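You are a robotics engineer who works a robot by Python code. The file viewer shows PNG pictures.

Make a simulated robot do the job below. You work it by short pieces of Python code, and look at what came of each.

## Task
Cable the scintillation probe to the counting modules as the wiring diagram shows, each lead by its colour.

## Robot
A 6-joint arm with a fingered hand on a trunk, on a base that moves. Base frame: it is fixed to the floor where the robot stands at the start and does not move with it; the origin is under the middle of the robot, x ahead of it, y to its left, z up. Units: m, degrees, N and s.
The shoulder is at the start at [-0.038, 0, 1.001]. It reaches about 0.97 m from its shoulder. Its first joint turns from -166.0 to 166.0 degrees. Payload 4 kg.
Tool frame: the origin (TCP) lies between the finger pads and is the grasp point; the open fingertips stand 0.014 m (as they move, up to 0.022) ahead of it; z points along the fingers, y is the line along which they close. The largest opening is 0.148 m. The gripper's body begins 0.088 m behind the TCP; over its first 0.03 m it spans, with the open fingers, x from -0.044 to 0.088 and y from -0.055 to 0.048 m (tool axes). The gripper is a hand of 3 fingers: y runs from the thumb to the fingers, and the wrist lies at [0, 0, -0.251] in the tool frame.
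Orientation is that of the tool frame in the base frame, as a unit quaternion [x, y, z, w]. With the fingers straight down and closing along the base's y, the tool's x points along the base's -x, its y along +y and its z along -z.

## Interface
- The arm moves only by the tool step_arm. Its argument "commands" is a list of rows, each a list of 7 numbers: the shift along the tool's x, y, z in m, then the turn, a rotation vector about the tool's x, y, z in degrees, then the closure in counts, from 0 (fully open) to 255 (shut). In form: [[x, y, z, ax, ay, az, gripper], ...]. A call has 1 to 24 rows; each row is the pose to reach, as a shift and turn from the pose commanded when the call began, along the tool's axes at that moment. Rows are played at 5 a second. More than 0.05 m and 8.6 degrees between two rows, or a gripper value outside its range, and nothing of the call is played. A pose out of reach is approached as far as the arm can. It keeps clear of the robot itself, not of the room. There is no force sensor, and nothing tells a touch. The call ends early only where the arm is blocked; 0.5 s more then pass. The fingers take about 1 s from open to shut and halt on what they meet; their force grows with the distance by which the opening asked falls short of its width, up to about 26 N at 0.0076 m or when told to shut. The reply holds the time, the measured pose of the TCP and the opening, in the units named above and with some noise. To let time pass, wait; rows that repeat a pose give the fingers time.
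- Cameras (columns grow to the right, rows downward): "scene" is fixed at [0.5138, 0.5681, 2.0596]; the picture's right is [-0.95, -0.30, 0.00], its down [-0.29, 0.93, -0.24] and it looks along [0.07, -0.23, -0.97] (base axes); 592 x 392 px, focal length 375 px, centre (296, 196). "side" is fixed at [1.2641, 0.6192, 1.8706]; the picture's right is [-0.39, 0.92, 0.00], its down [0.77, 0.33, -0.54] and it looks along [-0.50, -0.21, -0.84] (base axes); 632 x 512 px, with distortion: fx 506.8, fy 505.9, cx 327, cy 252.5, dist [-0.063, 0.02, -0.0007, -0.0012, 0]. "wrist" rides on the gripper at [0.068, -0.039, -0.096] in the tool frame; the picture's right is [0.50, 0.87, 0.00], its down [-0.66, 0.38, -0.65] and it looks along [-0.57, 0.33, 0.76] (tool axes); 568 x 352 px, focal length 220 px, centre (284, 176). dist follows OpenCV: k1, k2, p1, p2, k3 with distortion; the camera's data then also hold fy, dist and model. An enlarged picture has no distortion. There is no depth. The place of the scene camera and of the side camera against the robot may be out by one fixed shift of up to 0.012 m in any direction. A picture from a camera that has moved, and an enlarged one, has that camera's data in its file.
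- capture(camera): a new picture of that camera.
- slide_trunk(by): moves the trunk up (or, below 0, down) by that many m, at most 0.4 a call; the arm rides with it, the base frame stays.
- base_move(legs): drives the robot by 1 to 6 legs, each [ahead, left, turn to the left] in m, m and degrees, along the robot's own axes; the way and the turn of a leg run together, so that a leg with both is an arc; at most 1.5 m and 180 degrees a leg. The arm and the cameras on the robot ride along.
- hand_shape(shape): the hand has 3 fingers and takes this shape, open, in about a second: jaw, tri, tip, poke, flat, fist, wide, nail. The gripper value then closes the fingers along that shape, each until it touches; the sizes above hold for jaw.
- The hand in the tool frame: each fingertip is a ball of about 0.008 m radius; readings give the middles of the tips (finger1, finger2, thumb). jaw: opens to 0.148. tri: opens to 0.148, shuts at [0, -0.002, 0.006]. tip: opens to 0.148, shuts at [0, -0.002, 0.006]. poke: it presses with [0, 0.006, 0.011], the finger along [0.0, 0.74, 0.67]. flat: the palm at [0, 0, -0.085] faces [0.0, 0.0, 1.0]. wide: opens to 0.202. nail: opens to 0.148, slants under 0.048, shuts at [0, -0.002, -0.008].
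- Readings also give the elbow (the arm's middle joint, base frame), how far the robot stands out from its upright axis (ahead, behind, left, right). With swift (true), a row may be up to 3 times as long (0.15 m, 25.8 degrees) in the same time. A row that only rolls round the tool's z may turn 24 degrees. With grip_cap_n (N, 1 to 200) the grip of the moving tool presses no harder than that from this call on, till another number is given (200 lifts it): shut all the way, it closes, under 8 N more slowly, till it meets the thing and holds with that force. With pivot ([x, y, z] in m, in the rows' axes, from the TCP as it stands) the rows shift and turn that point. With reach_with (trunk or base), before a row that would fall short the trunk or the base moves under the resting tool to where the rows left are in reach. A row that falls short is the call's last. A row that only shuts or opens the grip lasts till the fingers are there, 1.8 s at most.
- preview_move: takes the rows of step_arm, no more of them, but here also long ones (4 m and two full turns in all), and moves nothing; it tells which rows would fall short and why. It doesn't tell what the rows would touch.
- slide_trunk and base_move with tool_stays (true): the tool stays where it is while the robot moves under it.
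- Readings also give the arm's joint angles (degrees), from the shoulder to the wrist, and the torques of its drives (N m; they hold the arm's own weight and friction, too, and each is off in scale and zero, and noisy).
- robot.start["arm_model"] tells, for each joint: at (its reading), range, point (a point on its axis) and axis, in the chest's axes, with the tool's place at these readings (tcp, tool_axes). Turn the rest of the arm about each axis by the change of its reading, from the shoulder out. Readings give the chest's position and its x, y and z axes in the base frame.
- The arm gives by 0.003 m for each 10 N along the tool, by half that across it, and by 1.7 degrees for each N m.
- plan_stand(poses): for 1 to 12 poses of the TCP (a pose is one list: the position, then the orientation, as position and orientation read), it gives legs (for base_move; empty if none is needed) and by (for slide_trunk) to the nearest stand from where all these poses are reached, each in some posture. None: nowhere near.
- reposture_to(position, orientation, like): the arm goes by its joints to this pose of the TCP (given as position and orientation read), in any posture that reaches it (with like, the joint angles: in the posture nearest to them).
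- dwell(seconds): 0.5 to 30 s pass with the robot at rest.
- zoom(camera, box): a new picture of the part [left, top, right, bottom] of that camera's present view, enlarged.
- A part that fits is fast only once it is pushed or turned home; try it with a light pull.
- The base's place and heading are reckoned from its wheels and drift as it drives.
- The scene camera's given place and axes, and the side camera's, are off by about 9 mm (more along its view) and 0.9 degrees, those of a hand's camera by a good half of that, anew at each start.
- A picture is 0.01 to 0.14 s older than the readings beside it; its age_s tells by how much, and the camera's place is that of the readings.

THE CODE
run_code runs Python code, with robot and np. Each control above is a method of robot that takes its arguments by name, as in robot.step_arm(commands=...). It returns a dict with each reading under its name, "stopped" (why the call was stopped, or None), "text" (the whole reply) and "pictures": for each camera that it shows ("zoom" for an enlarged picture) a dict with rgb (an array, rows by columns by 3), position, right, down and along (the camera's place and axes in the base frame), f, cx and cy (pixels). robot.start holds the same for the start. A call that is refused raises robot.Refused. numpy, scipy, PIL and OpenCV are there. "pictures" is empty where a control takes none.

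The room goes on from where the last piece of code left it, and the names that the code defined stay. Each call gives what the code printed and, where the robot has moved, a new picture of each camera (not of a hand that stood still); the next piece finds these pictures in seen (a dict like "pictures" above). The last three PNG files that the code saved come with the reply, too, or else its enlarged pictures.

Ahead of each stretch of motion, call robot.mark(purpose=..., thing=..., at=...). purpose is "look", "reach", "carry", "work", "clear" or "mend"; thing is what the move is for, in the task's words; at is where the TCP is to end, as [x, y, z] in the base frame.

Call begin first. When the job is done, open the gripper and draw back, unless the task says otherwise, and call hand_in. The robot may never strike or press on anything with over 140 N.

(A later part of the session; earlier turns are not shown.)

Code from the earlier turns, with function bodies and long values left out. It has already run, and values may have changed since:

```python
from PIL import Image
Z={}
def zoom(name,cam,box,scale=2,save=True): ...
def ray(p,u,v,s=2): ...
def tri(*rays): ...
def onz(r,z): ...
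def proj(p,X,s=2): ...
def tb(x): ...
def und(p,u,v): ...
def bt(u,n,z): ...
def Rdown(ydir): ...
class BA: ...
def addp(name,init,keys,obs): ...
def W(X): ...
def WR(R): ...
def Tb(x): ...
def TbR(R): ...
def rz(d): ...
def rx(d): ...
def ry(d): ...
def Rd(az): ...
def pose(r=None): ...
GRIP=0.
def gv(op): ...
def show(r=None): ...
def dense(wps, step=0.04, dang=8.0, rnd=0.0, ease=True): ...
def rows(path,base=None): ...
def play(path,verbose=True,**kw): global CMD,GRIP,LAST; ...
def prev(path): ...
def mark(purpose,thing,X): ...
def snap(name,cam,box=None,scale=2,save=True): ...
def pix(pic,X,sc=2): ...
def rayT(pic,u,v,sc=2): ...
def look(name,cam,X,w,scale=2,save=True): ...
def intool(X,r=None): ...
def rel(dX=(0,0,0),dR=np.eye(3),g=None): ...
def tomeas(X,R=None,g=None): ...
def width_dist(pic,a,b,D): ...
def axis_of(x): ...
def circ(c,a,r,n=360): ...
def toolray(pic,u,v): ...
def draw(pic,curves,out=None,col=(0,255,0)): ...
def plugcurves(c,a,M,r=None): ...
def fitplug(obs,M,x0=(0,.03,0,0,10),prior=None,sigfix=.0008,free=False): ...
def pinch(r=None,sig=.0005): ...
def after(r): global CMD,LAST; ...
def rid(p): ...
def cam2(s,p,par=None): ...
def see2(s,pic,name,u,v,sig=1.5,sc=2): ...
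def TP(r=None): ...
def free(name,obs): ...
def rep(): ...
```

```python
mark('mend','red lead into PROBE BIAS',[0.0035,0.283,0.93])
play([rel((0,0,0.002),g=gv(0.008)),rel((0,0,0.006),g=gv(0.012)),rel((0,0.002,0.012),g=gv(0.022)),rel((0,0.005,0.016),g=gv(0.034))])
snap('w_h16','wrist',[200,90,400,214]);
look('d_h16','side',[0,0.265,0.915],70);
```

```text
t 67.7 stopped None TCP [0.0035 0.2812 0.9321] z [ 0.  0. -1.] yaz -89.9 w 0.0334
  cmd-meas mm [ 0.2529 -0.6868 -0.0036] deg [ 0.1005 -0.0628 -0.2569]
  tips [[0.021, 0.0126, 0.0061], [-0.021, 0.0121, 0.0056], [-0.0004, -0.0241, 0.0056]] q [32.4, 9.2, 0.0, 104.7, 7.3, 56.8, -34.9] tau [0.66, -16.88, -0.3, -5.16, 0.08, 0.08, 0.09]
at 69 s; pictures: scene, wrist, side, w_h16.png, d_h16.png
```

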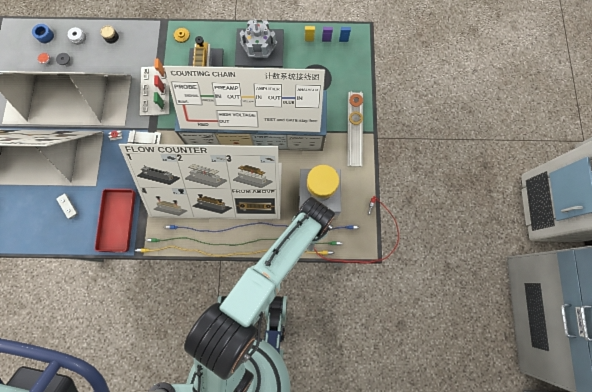

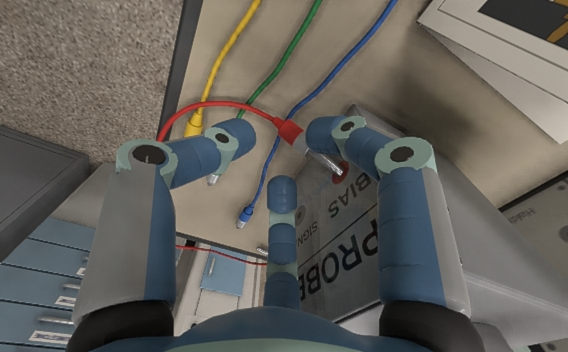

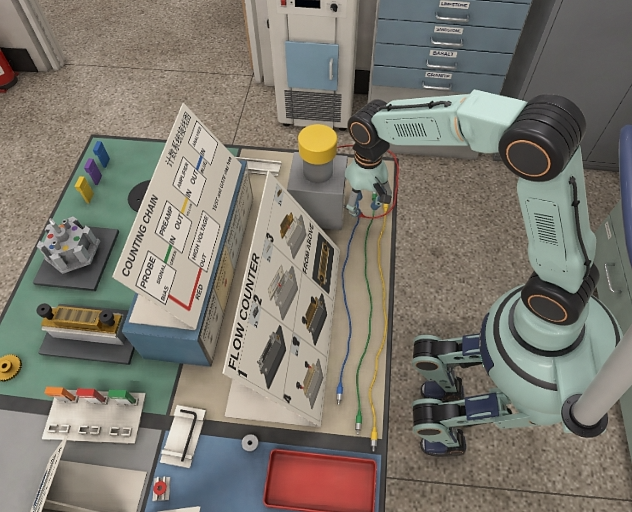

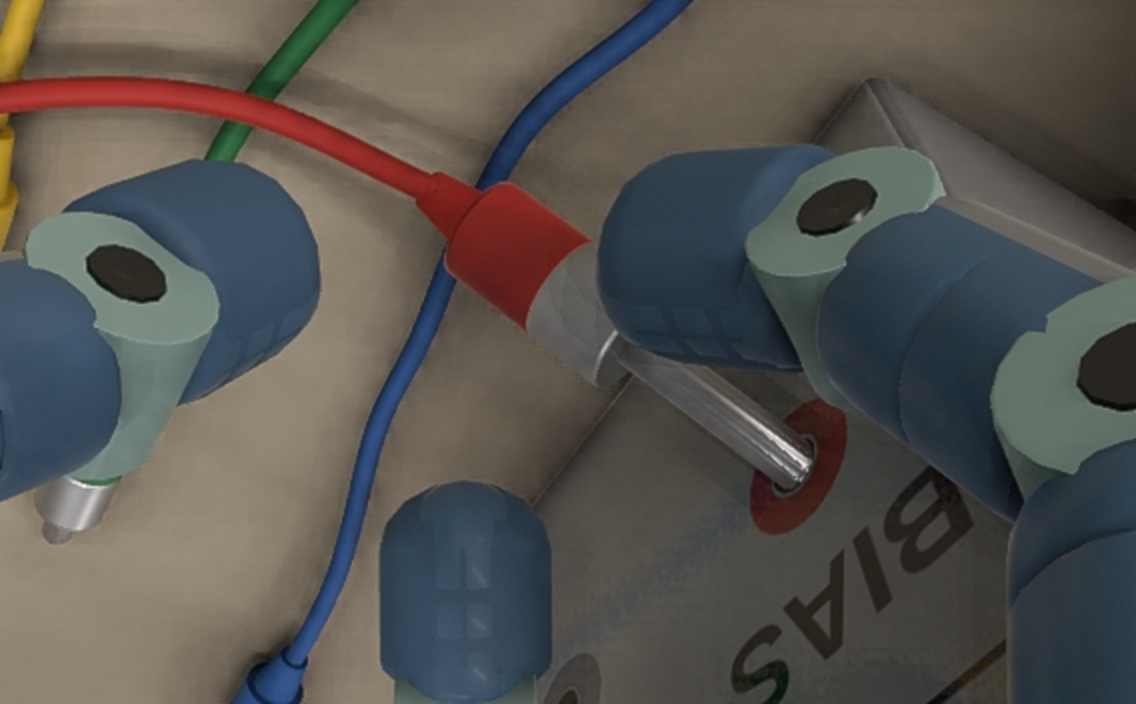

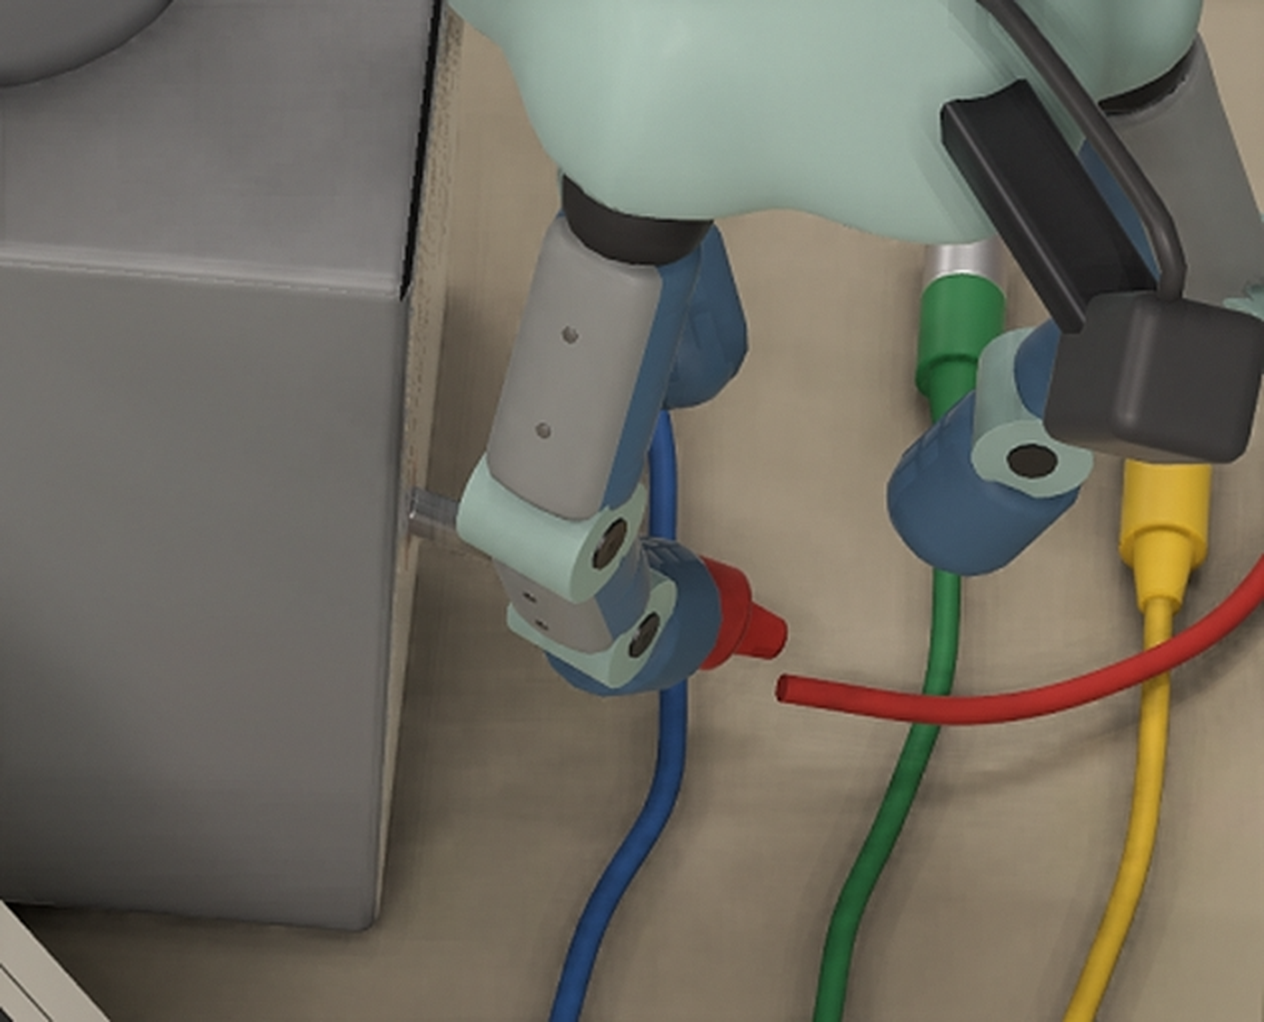

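```python
snap('w_h16b','wrist',[200,70,400,194]);
look('d_h16b','side',[0,0.265,0.9],70);
```

```text
at 71 s; pictures: w_h16b.png, d_h16b.png
```

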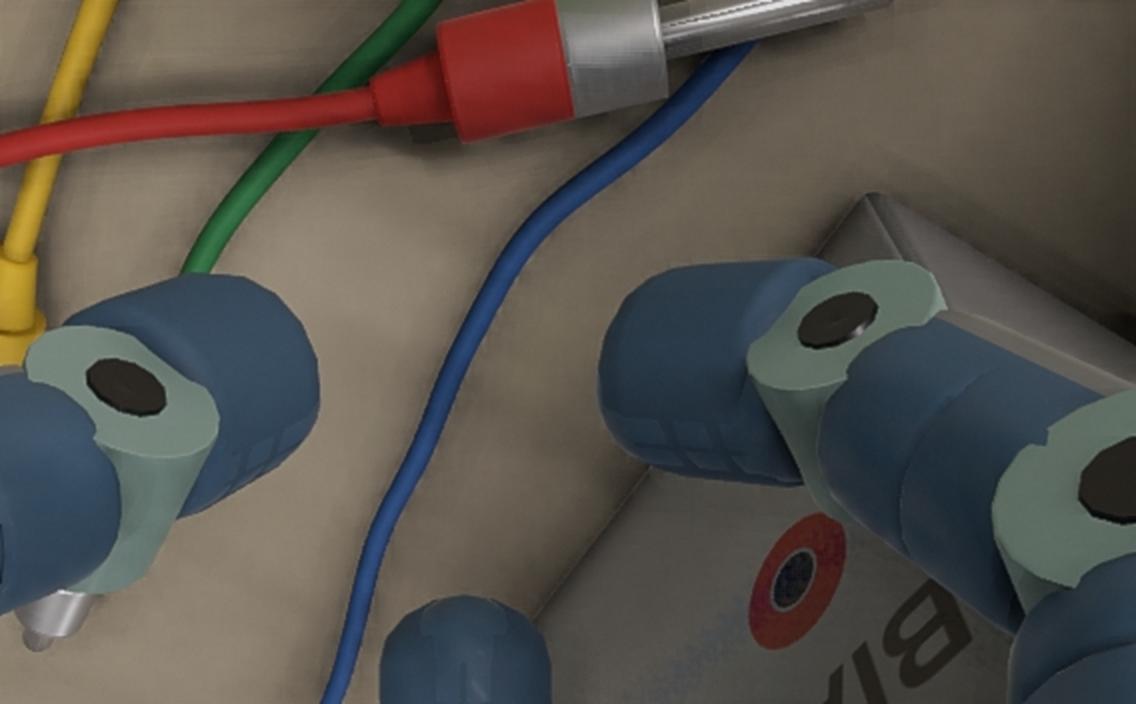

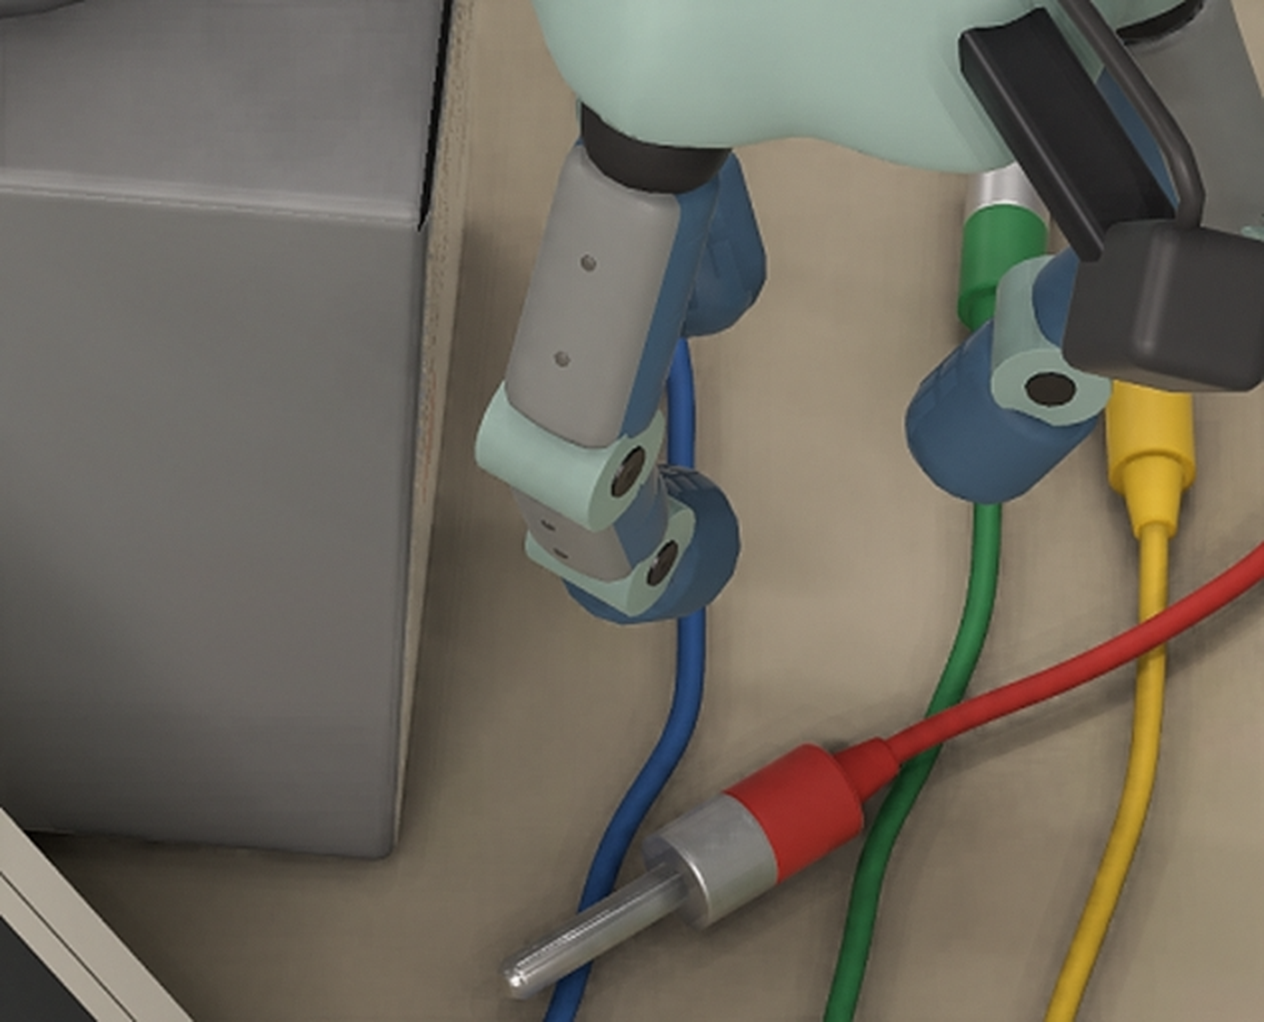

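```python
snap('s_A4','scene',[270,170,430,276]);
snap('w_h16f','wrist',[0,0,568,352]);
snap('w_h16s','wrist',[380,0,568,117]);
```

```text
at 71 s; pictures: s_A4.png, w_h16f.png, w_h16s.png
```

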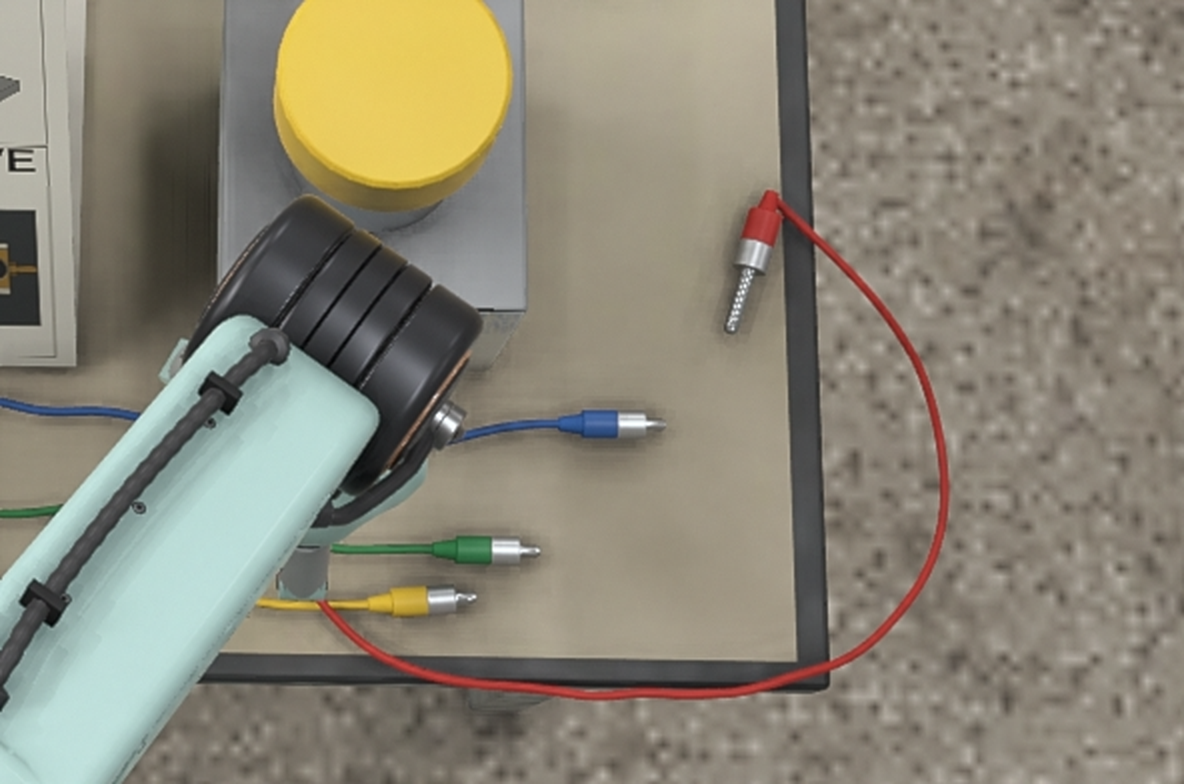

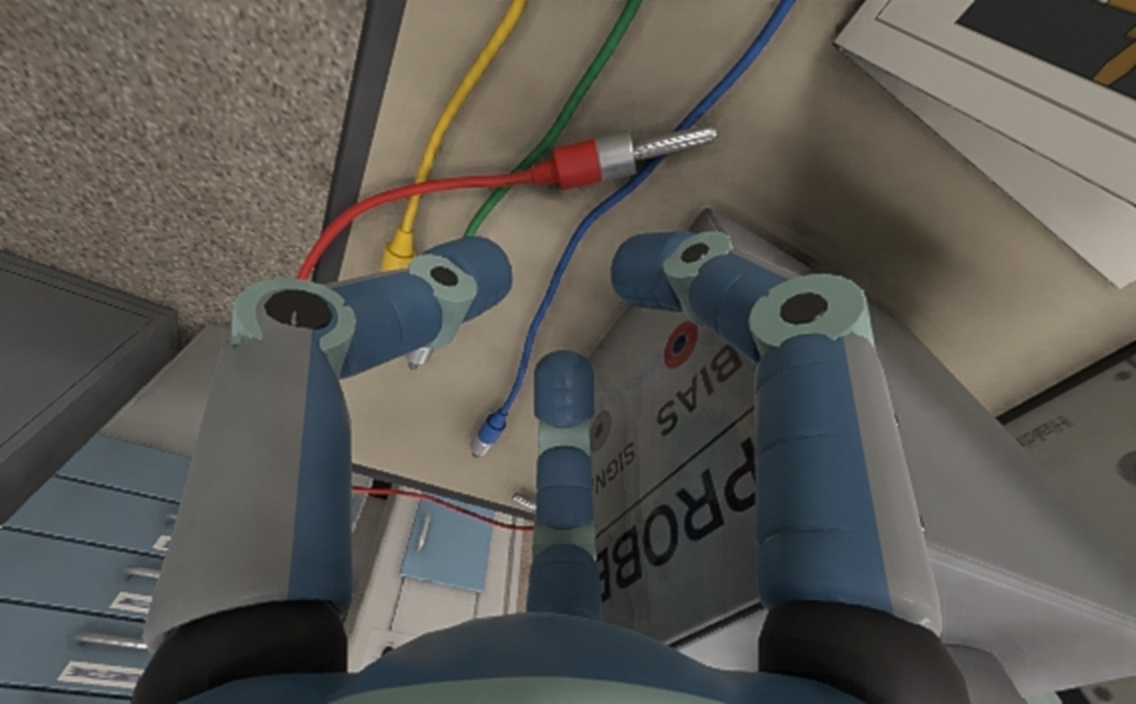

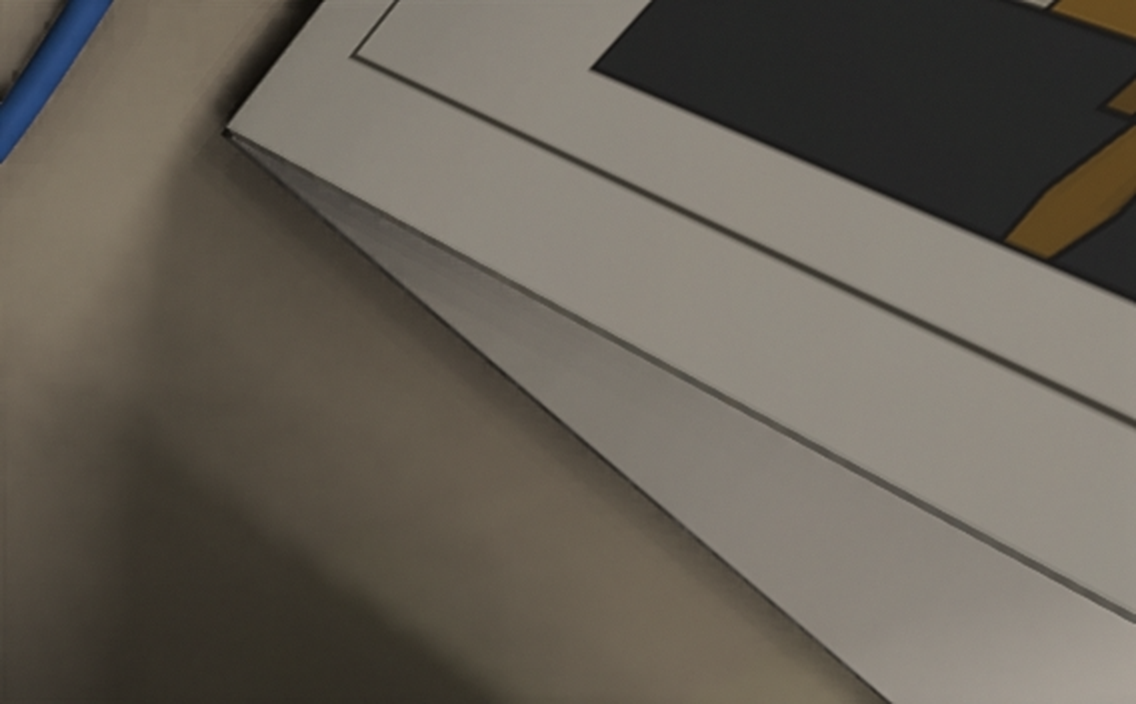

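```python
addp('bias',0,0,[('w_h16b',794,580,2)])
look('d_s0','side',[0.097,0.09,1.124],50,save=False)
mark('look','FLOW COUNTER sign in front of the sockets',[0.105,0.22,0.932])
play(dense([([0.06,0.275,0.935],Rd(-90),GRIP),([0.105,0.255,0.933],Rd(-90),GRIP),([0.105,0.232,0.932],Rd(-90),GRIP)],step=0.025,rnd=1)+[(np.array([0.105,n,0.932]),Rd(-90),GRIP) for n in (0.227,0.223,0.2195)])
look('d_s1','side',[0.097,0.09,1.124],50,save=False)
a,b=Z['d_s0']['rgb'],Z['d_s1']['rgb']; Image.fromarray(np.hstack([a,b])).save('cmp.png')
look('d_s1b','side',[0.11,0.21,0.93],80)
snap('w_s1','wrist',[200,60,568,288]);
```

```text
t 73.5 stopped None TCP [0.1048 0.2213 0.9328] z [ 0.0003  0.002  -1.    ] yaz -89.9 w 0.0345
  cmd-meas mm [ 0.2405 -1.8096 -0.8   ] deg [-0.1133  0.0172 -0.078 ]
  tips [[0.0217, 0.0119, 0.0065], [-0.022, 0.013, 0.0055], [-0.0004, -0.0241, 0.0056]] q [17.0, 10.7, 0.0, 100.5, 4.0, 58.1, -17.8] tau [0.0, -18.57, -0.23, -5.26, 0.39, -0.14, 0.03]
at 76 s; pictures: scene, wrist, side, cmp.png, d_s1b.png, w_s1.png
```

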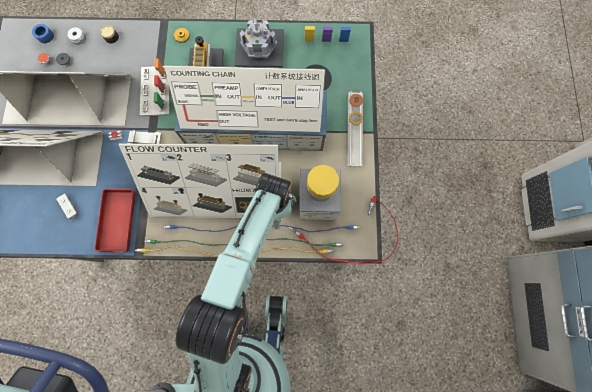

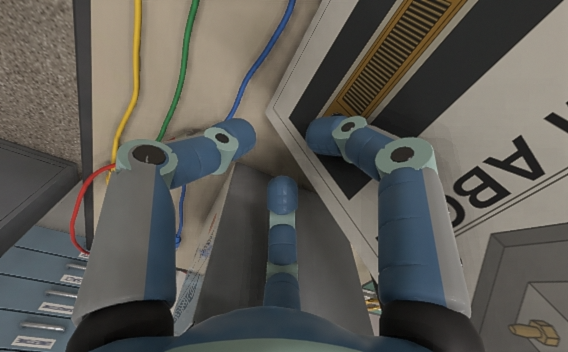

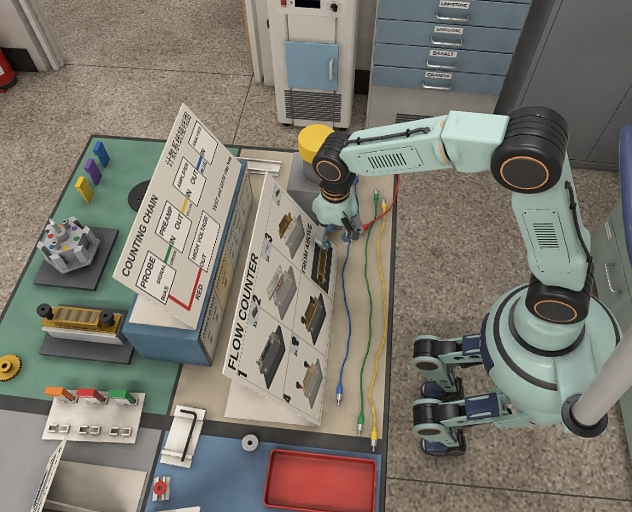

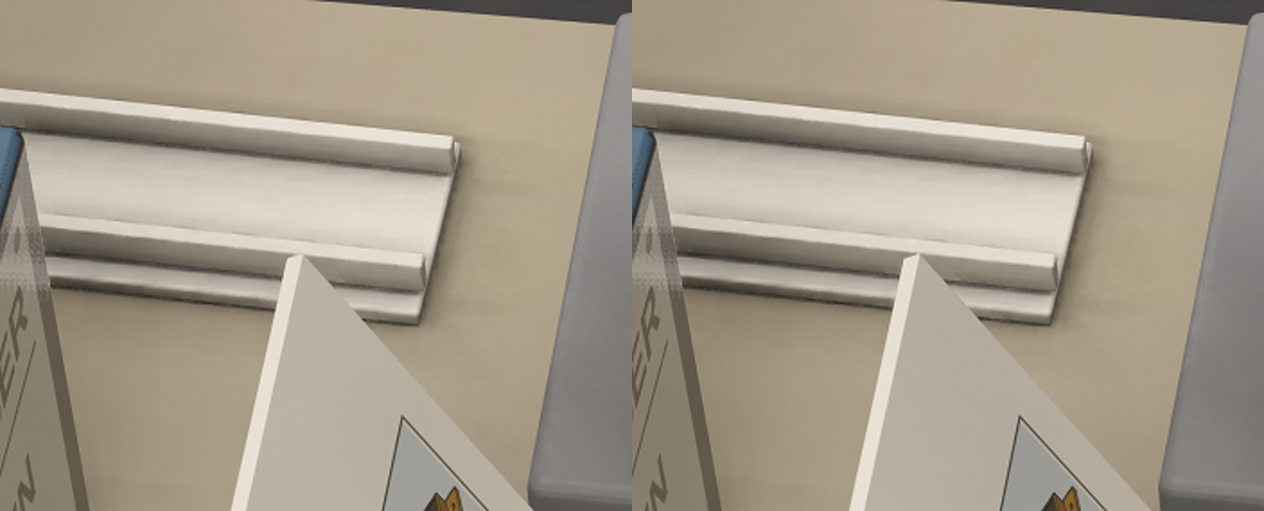

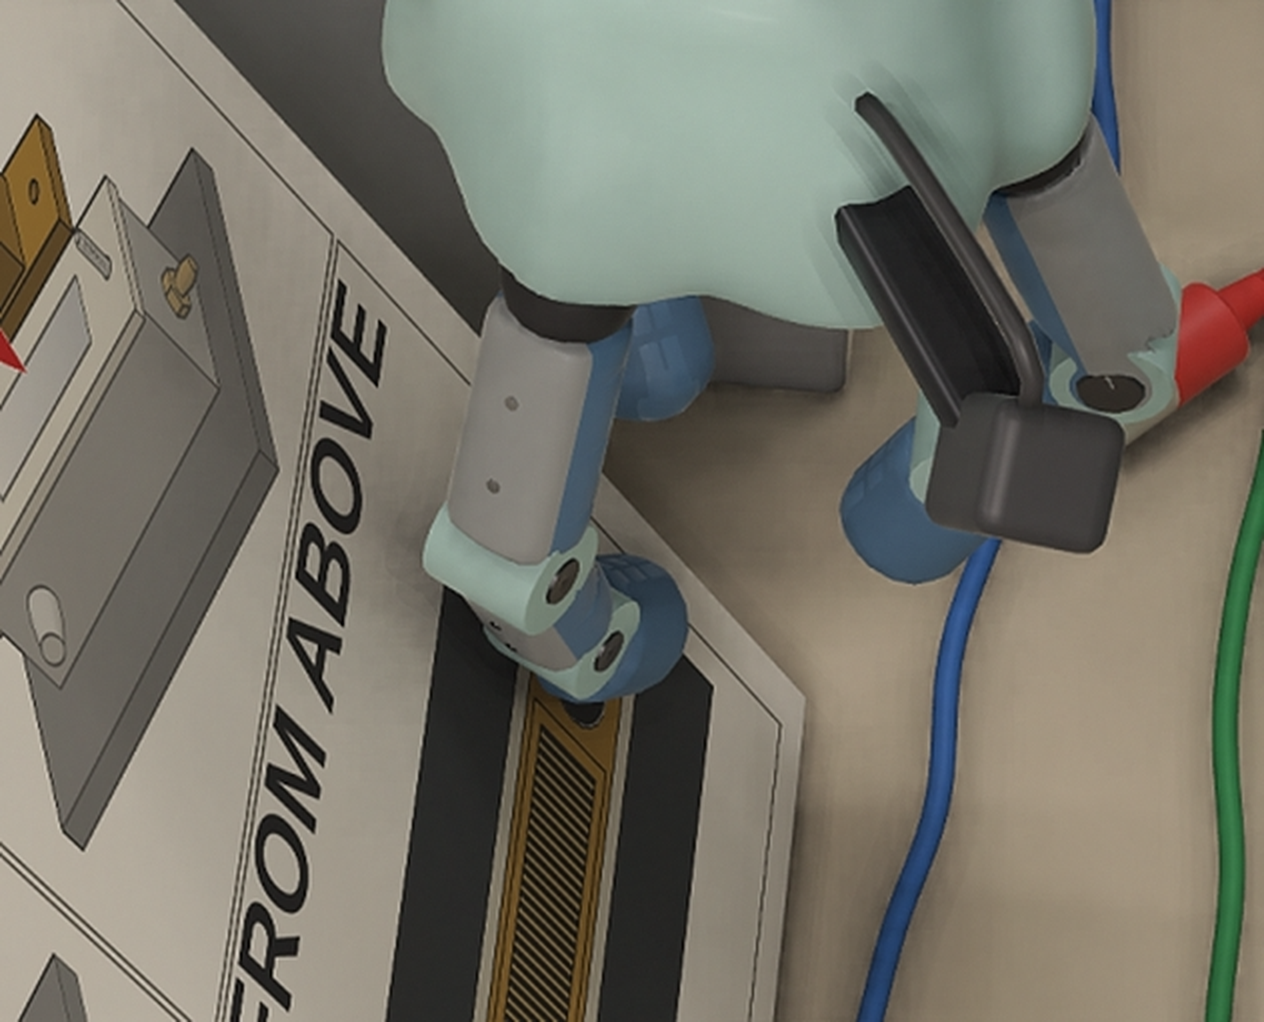

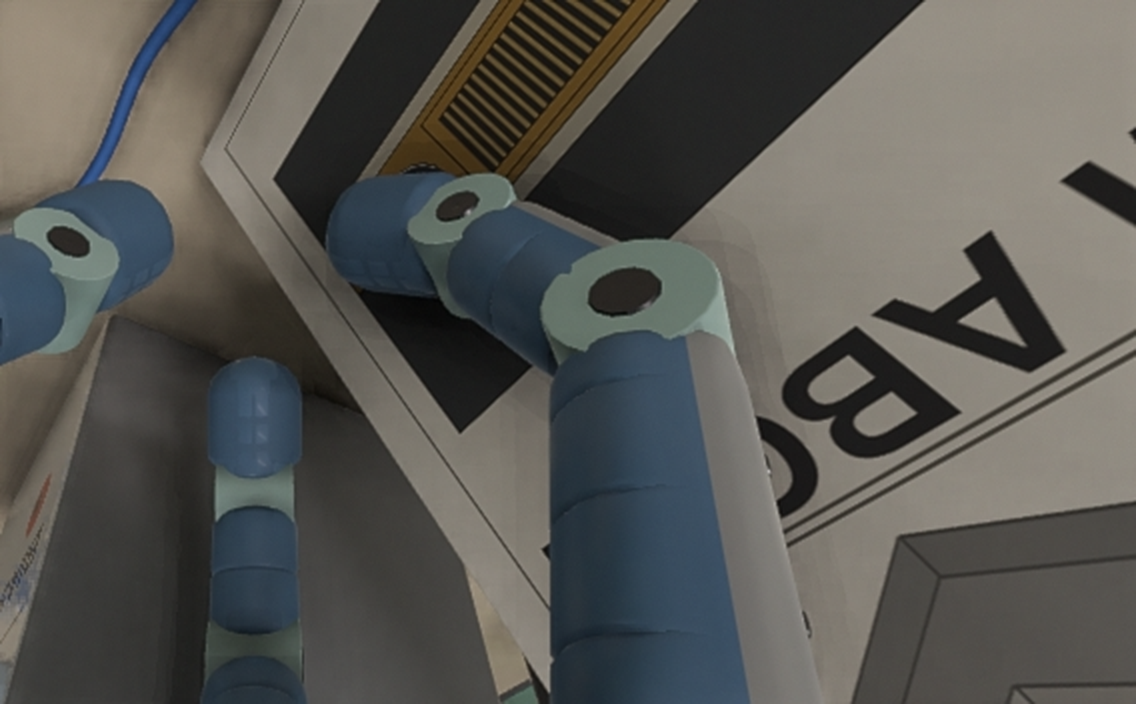

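```python
snap('s_far','scene',[0,110,220,256+20]);
snap('s_cart','scene',[0,260,200,392]);
snap('d_far2','side',[130,380,400,512]);
```

```text
at 76 s; pictures: s_far.png, s_cart.png, d_far2.png
```

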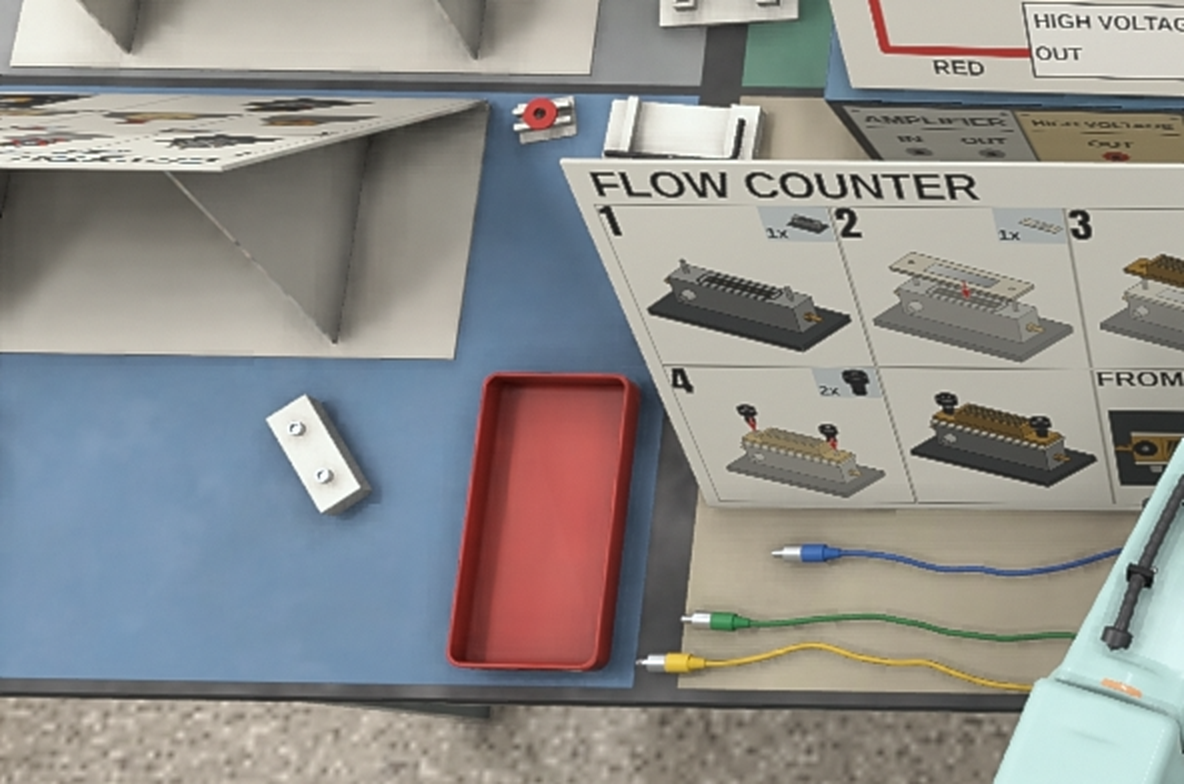

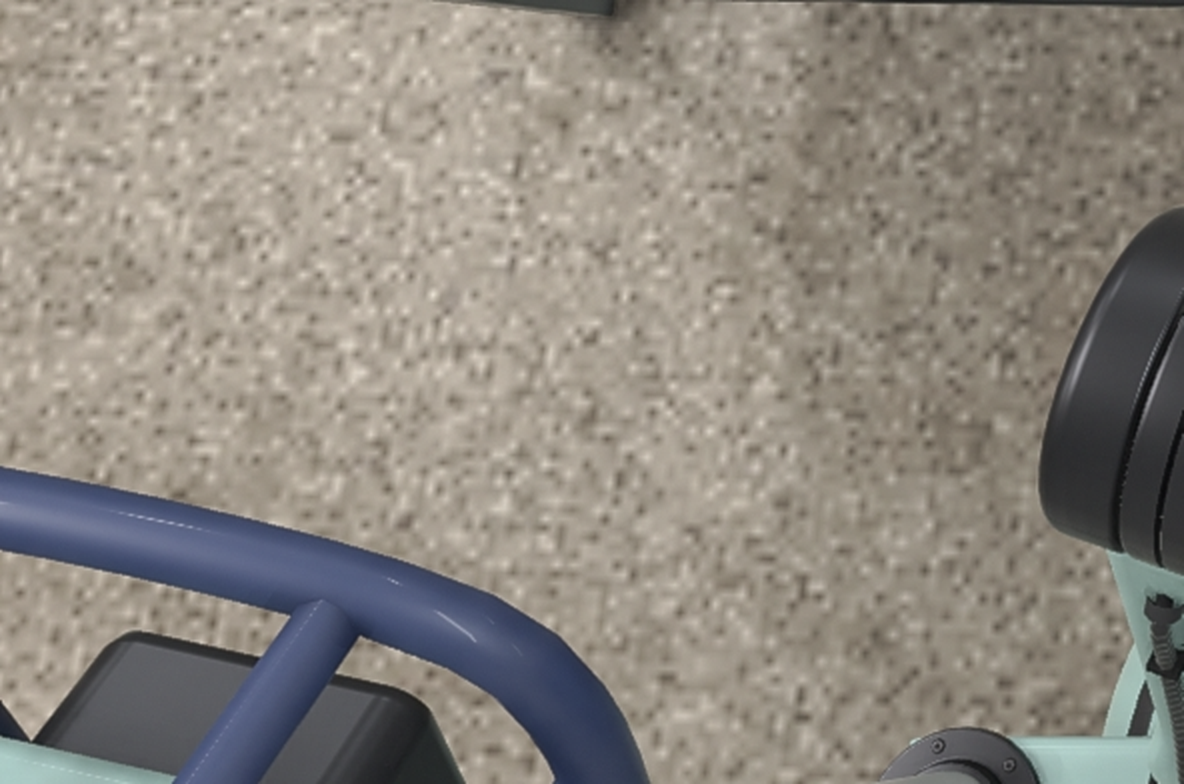

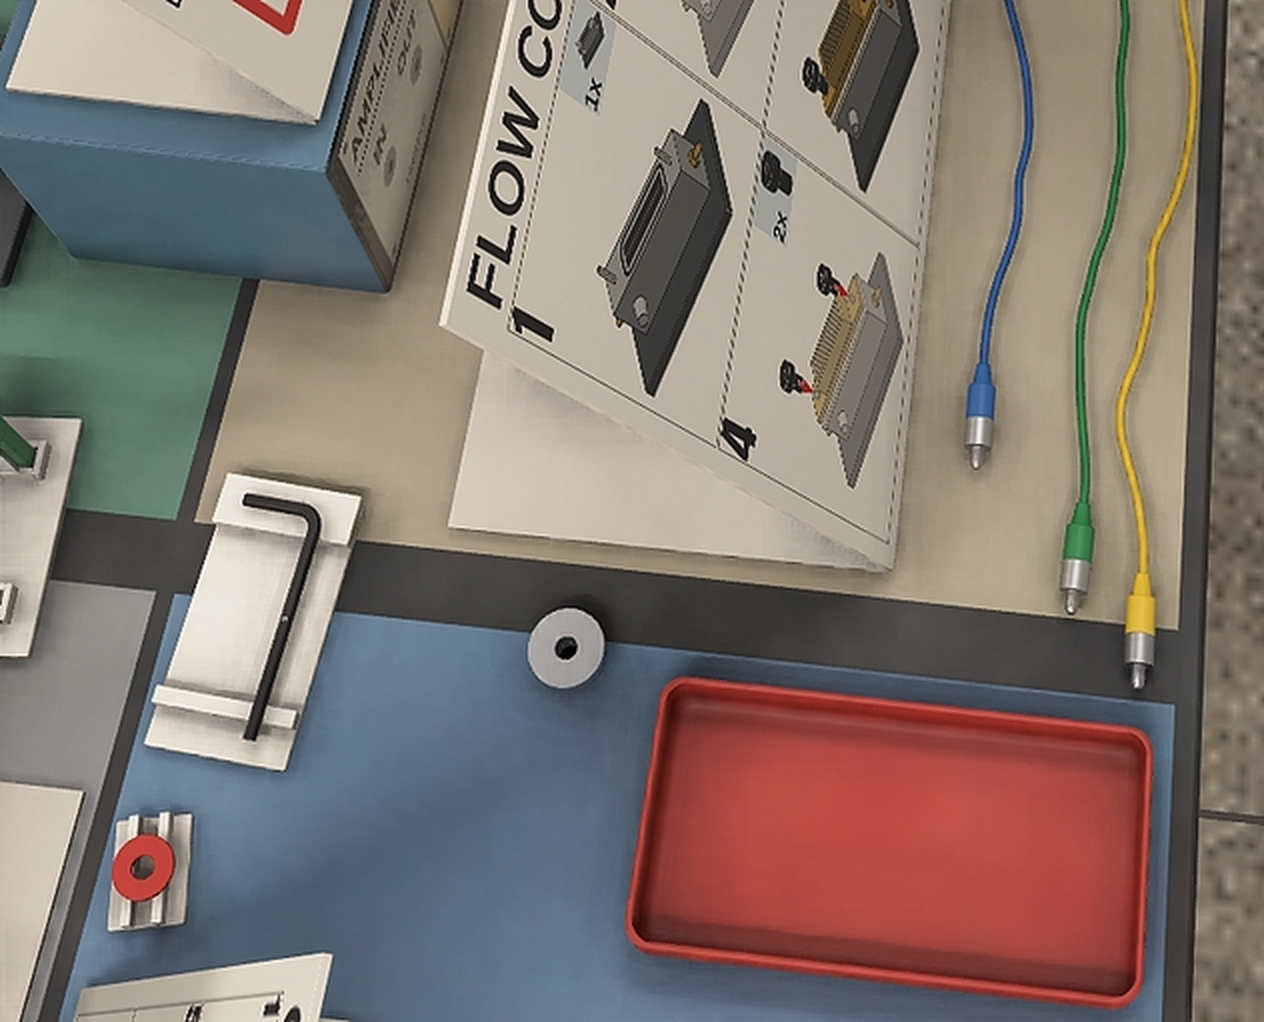

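```python
for nm,a,b in [('tray nb',(638,377),(667,677)),('tray nf',(603,670),(1153,728)),('tray ff',(447,667),(1140,1007)),('tray fb',(483,375),(625,948)),('sign top far',(560,160),(440,324)),('sign bot far',(708,504),(892,571)),('sign2 top',(223,168),(332,954)),('sign2 bot',(487,102),(78,988)),
   ('yellow far',(636,662),(1138,687)),('green far',(681,619),(1071,613)),('blue far',(772,553),(976,468))]:
    print(nm,*tri(rayT('s_far',*a),rayT('d_far2',*b)))
for nm,uv,z in [('sign2 foot',(453,358),.863),('block1',(306,394),.872),('block2',(266,418),.872),('block3',(326,514),.872),('block4',(365,489),.872),('edge',(0,697),.86),('mat',(0,680),.86)]: print(nm,onz(rayT('s_far',*uv),z))
print('washer',[onz(rayT('d_far2',566,648),z) for z in(.87,.89)],'foot far back',onz(rayT('d_far2',449,526),.863))
print('leg',onz(rayT('s_far',490,712),0))
snap('s_blk','scene',[35,180,95,220]);
snap('d_wash','side',[225,420,285,468]);
for n,uv in {'foot':(556,201),'g1':(524,268),'g2':(468,420),'g1b':(706,306)}.items(): print(n,onz(rayT('w_gap',*uv),.863))
for n,uv,u in [('g1top',(622,497),.18),('g2top',(520,630),.431)]:
    o,d=rayT('w_gap',*uv); print(n,o+d*(u-o[0])/d[0])
```

```text
tray nb [0.5688 0.1532 0.8757] [np.float64(0.0004933640595218346), np.float64(0.0004933640595217718)]
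tray nf [0.5667 0.3521 0.8779] [np.float64(3.873778894733628e-06), np.float64(3.873778894889425e-06)]
tray ff [0.6673 0.3526 0.8819] [np.float64(0.00014456952169210398), np.float64(0.00014456952169219668)]
tray fb [0.6697 0.1559 0.8856] [np.float64(0.00020877053192519386), np.float64(0.0002087705319251371)]
sign top far [0.5161 0.0896 1.1244] [np.float64(0.00034937153928939045), np.float64(0.0003493715392895109)]
sign bot far [0.5144 0.239  0.8674] [np.float64(0.0008063267060857274), np.float64(0.0008063267060857414)]
sign2 top [0.7035 0.0993 1.1232] [np.float64(0.0007147318441923868), np.float64(0.000714731844192271)]
sign2 bot [ 0.7051 -0.0511  0.8675] [np.float64(0.0015884846526206461), np.float64(0.001588484652620742)]
yellow far [0.5496 0.3457 0.8686] [np.float64(8.918460019888997e-05), np.float64(8.91846001988382e-05)]
green far [0.5233 0.3163 0.8679] [np.float64(0.00010479403342565982), np.float64(0.0001047940334256583)]
blue far [0.4674 0.2707 0.8675] [np.float64(7.714503064321962e-05), np.float64(7.714503064332586e-05)]
sign2 foot [0.7043 0.139  0.863 ]
block1 [0.7963 0.169  0.872 ]
block2 [0.8208 0.1864 0.872 ]
block3 [0.7691 0.2517 0.872 ]
block4 [0.7455 0.234  0.872 ]
edge [0.9733 0.3777 0.86  ]
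mat [0.9756 0.3665 0.86  ]
washer [array([0.5612, 0.1096, 0.87  ]), array([0.5652, 0.1128, 0.89  ])] foot far back [0.5162 0.049  0.863 ]
leg [1.0809 0.3373 0.    ]
foot [0.0967 0.0625 0.863 ]
g1 [0.1831 0.0624 0.863 ]
g2 [0.4326 0.0788 0.863 ]
g1b [0.1972 0.2393 0.863 ]
g1top [0.18   0.1159 1.0628]
g2top [0.431  0.1177 1.0628]
at 76 s; pictures: s_blk.png, d_wash.png
```

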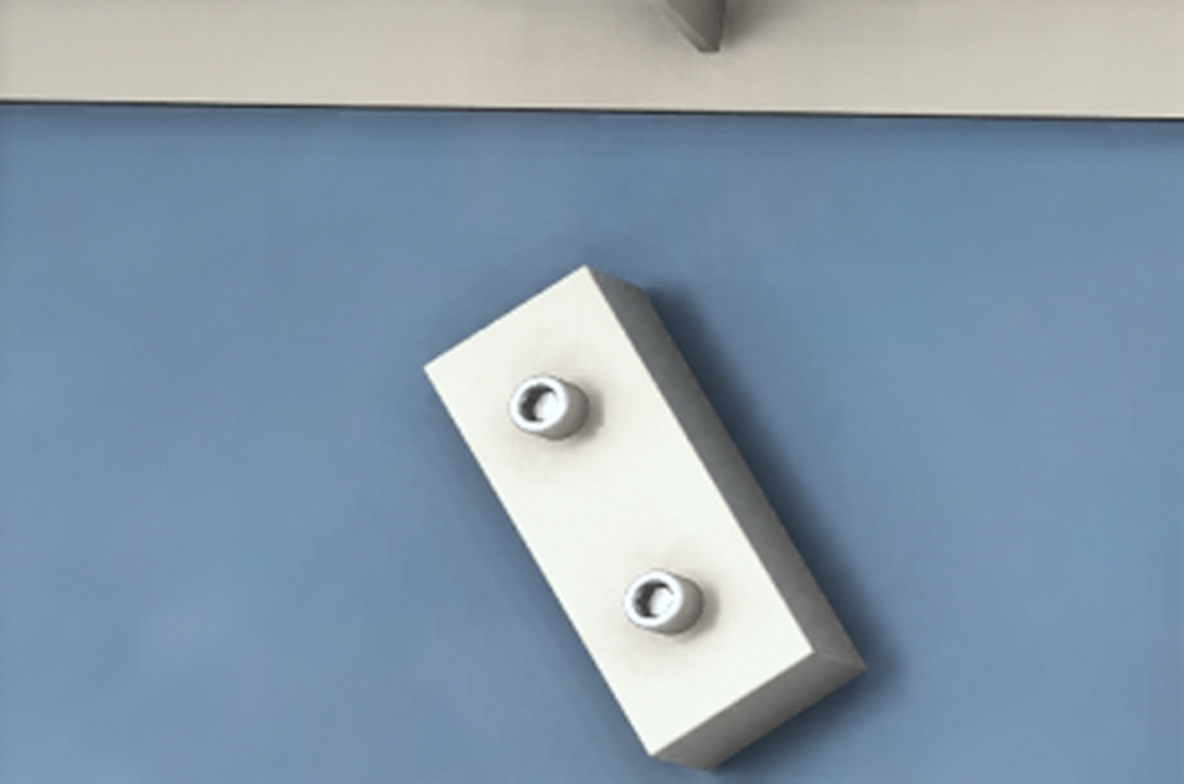

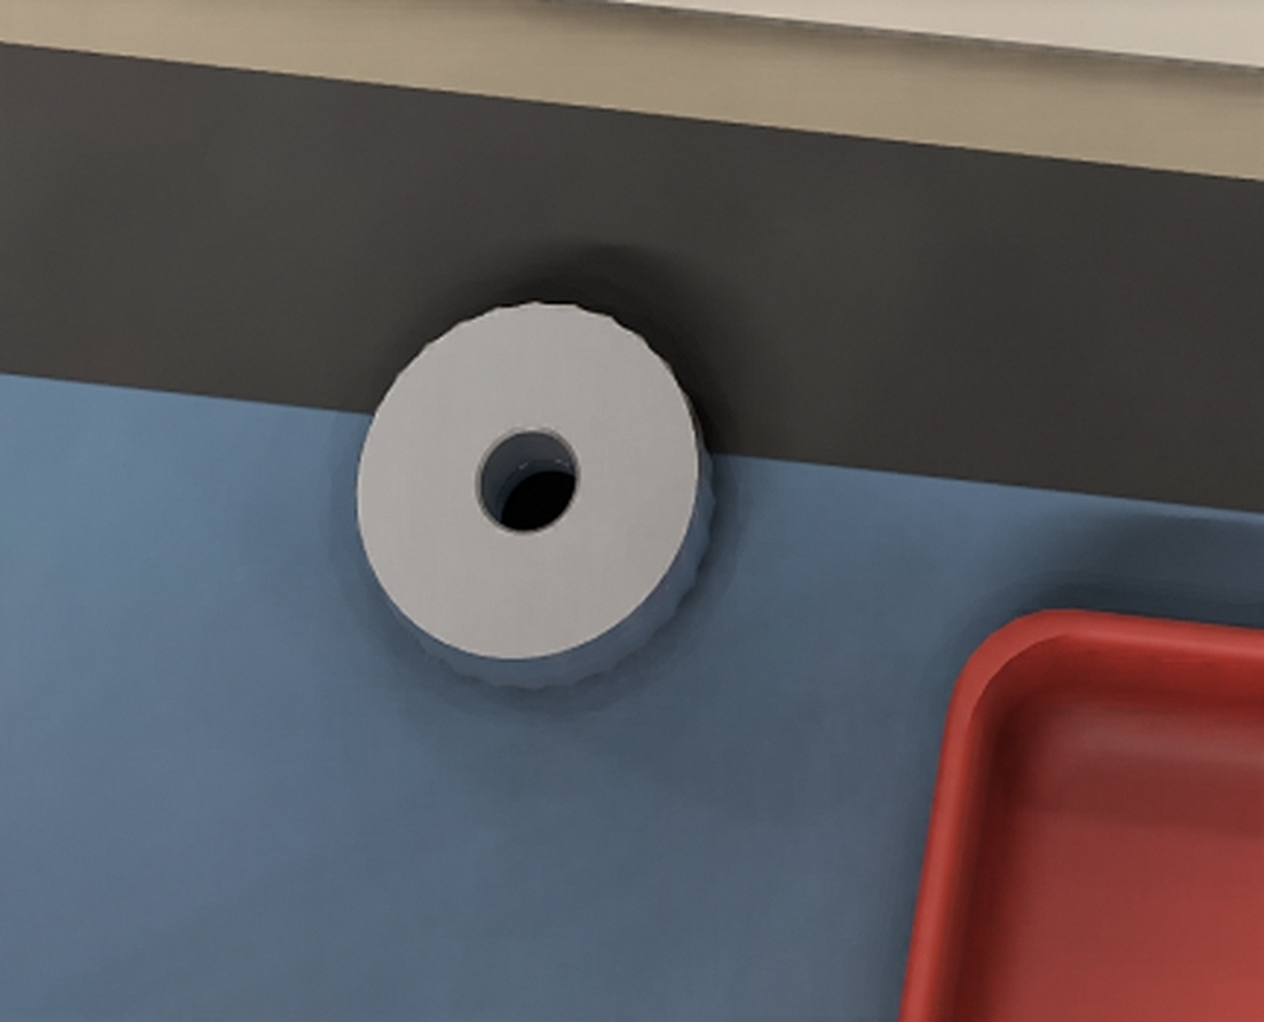

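```python
mark('reach','FLOW COUNTER sign, to set it aside',[0.306,0.104,1.10])
after(robot.slide_trunk(by=0.15))
def Rs(ln,lu): return rx(ln)@ry(-lu)@Rd(-90)   # wrist leaning toward -n by ln, toward -u by lu
print(Rs(15,12)[:,2])
for X in ([0.306,0.104,1.10],[0.306,0.075,1.15],[0.65,0.27,1.19],[0.65,0.21,1.118]):
    print(X); print(robot.preview_move(commands=rows([(np.array(X),Rs(15,12),GRIP)]))['text'])
```

```text
clock: 78.1
position: [0.6522, 0.3938, 1.0808]
orientation: [0.988, 0.151, 0.001, 0.001]
grip_width: 0.0346
shape: jaw
fingertips: [[0.0222, 0.0132, 0.0066], [-0.022, 0.013, 0.0055], [-0.0004, -0.0241, 0.0056]]
joint angles: [16.8, 13.3, 0.0, 105.7, 2.1, 55.6, -17.0]
joint torques: [-0.36, -16.49, -0.16, -5.47, 0.28, 0.02, 0.04]
elbow: [0.6472, 0.6994, 1.4929]
trunk travel left (down, up): [-0.3, 0.017]
robot x, y, heading: [0.6422, 0.8411, -71.5]
stands out: [0.482, 0.26, 0.349, 0.26]
chest position: [0.6242, 0.8837, 1.1558]
chest axes: [[0.3136, -0.9445, -0.0979], [0.949, 0.3151, 0.0], [0.0309, -0.0929, 0.9952]]
t 78.1 stopped None TCP [0.1048 0.2229 1.0808] z [ 0.0017 -0.0023 -1.    ] yaz -89.9 w 0.0346
  cmd-meas mm [0. 0. 0.] deg [0. 0. 0.]
  tips [[0.0222, 0.0132, 0.0066], [-0.022, 0.013, 0.0055], [-0.0004, -0.0241, 0.0056]] q [16.8, 13.3, 0.0, 105.7, 2.1, 55.6, -17.0] tau [-0.36, -16.49, -0.16, -5.47, 0.28, 0.02, 0.04]
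base in bench [0.2283 0.6529 0.    ] -88.80099499381777
[ 0.2079  0.2532 -0.9448]
[0.306, 0.104, 1.1]
every row is in reach
fingertips at the last pose, as now bent (base frame): [[0.906, 0.332, 1.096], [0.864, 0.322, 1.087], [0.874, 0.362, 1.101]]
[0.306, 0.075, 1.15]
every row is in reach
fingertips at the last pose, as now bent (base frame): [[0.914, 0.304, 1.146], [0.873, 0.294, 1.137], [0.883, 0.334, 1.151]]
[0.65, 0.27, 1.19]
every row is in reach
fingertips at the last pose, as now bent (base frame): [[1.185, 0.593, 1.186], [1.143, 0.582, 1.177], [1.153, 0.622, 1.191]]
[0.65, 0.21, 1.118]
every row is in reach
fingertips at the last pose, as now bent (base frame): [[1.203, 0.536, 1.114], [1.161, 0.525, 1.105], [1.171, 0.565, 1.119]]
at 78 s; pictures: scene, wrist, side
```

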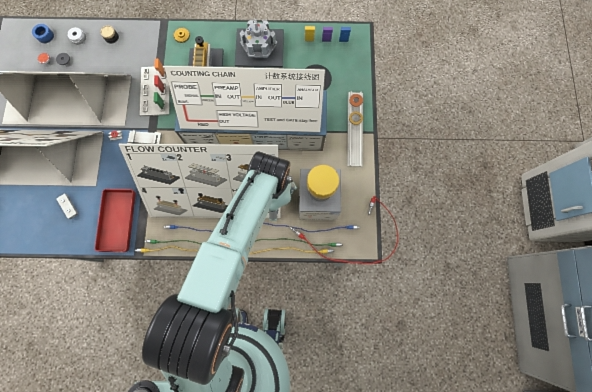

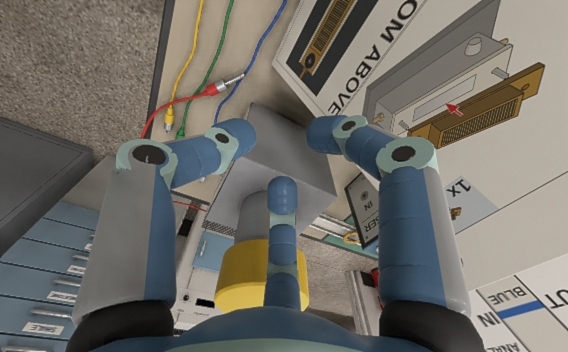

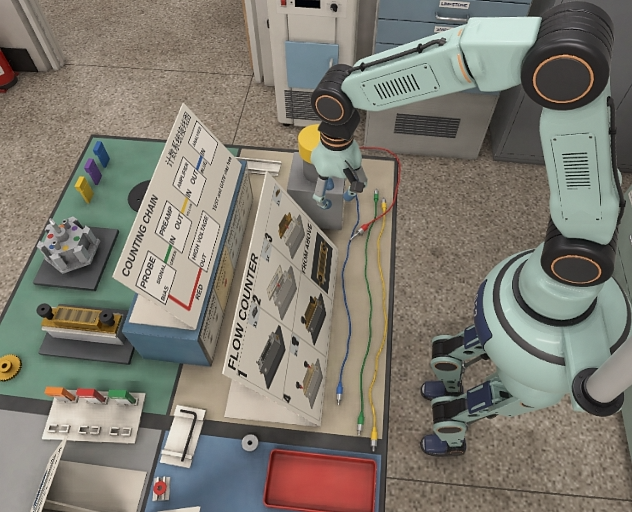

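```python
RS=Rs(16,9); G=np.array([0.306,0.1033,1.100]); GT=G-RS@[0,-0.002,0.006]; up=np.array([0,-.5,.866])
print(robot.preview_move(commands=rows([(np.array([0.65,0.27,1.19]),RS,GRIP),(np.array([0.65,0.205,1.122]),RS,GRIP)]))['text'])
play(dense([([0.19,0.17,1.17],Rs(6,4),gv(.05)),(GT+up*0.075,RS,gv(.055)),(GT+up*0.03,RS,gv(.055))],step=0.04,rnd=1.2))
look('d_g1','side',G,110)
snap('w_g1','wrist',[0,0,568,352]);
```

```text
every row is in reach
fingertips at the last pose, as now bent (base frame): [[1.204, 0.531, 1.116], [1.162, 0.52, 1.11], [1.172, 0.56, 1.123]]
t 80.9 stopped None TCP [0.3056 0.0801 1.1316] z [ 0.1537  0.2746 -0.9492] yaz -90.3 w 0.0543
  cmd-meas mm [-0.5859  4.6667 -0.4747] deg [-0.1884 -0.2389  0.2666]
  tips [[0.0307, 0.0181, 0.0061], [-0.0303, 0.019, 0.0056], [0.0003, -0.0351, 0.0057]] q [-2.8, 43.9, 0.0, 46.1, 9.7, 99.7, 5.7] tau [-0.58, -27.05, -0.3, -5.48, 0.43, 0.14, -0.02]
at 81 s; pictures: scene, wrist, side, d_g1.png, w_g1.png
```

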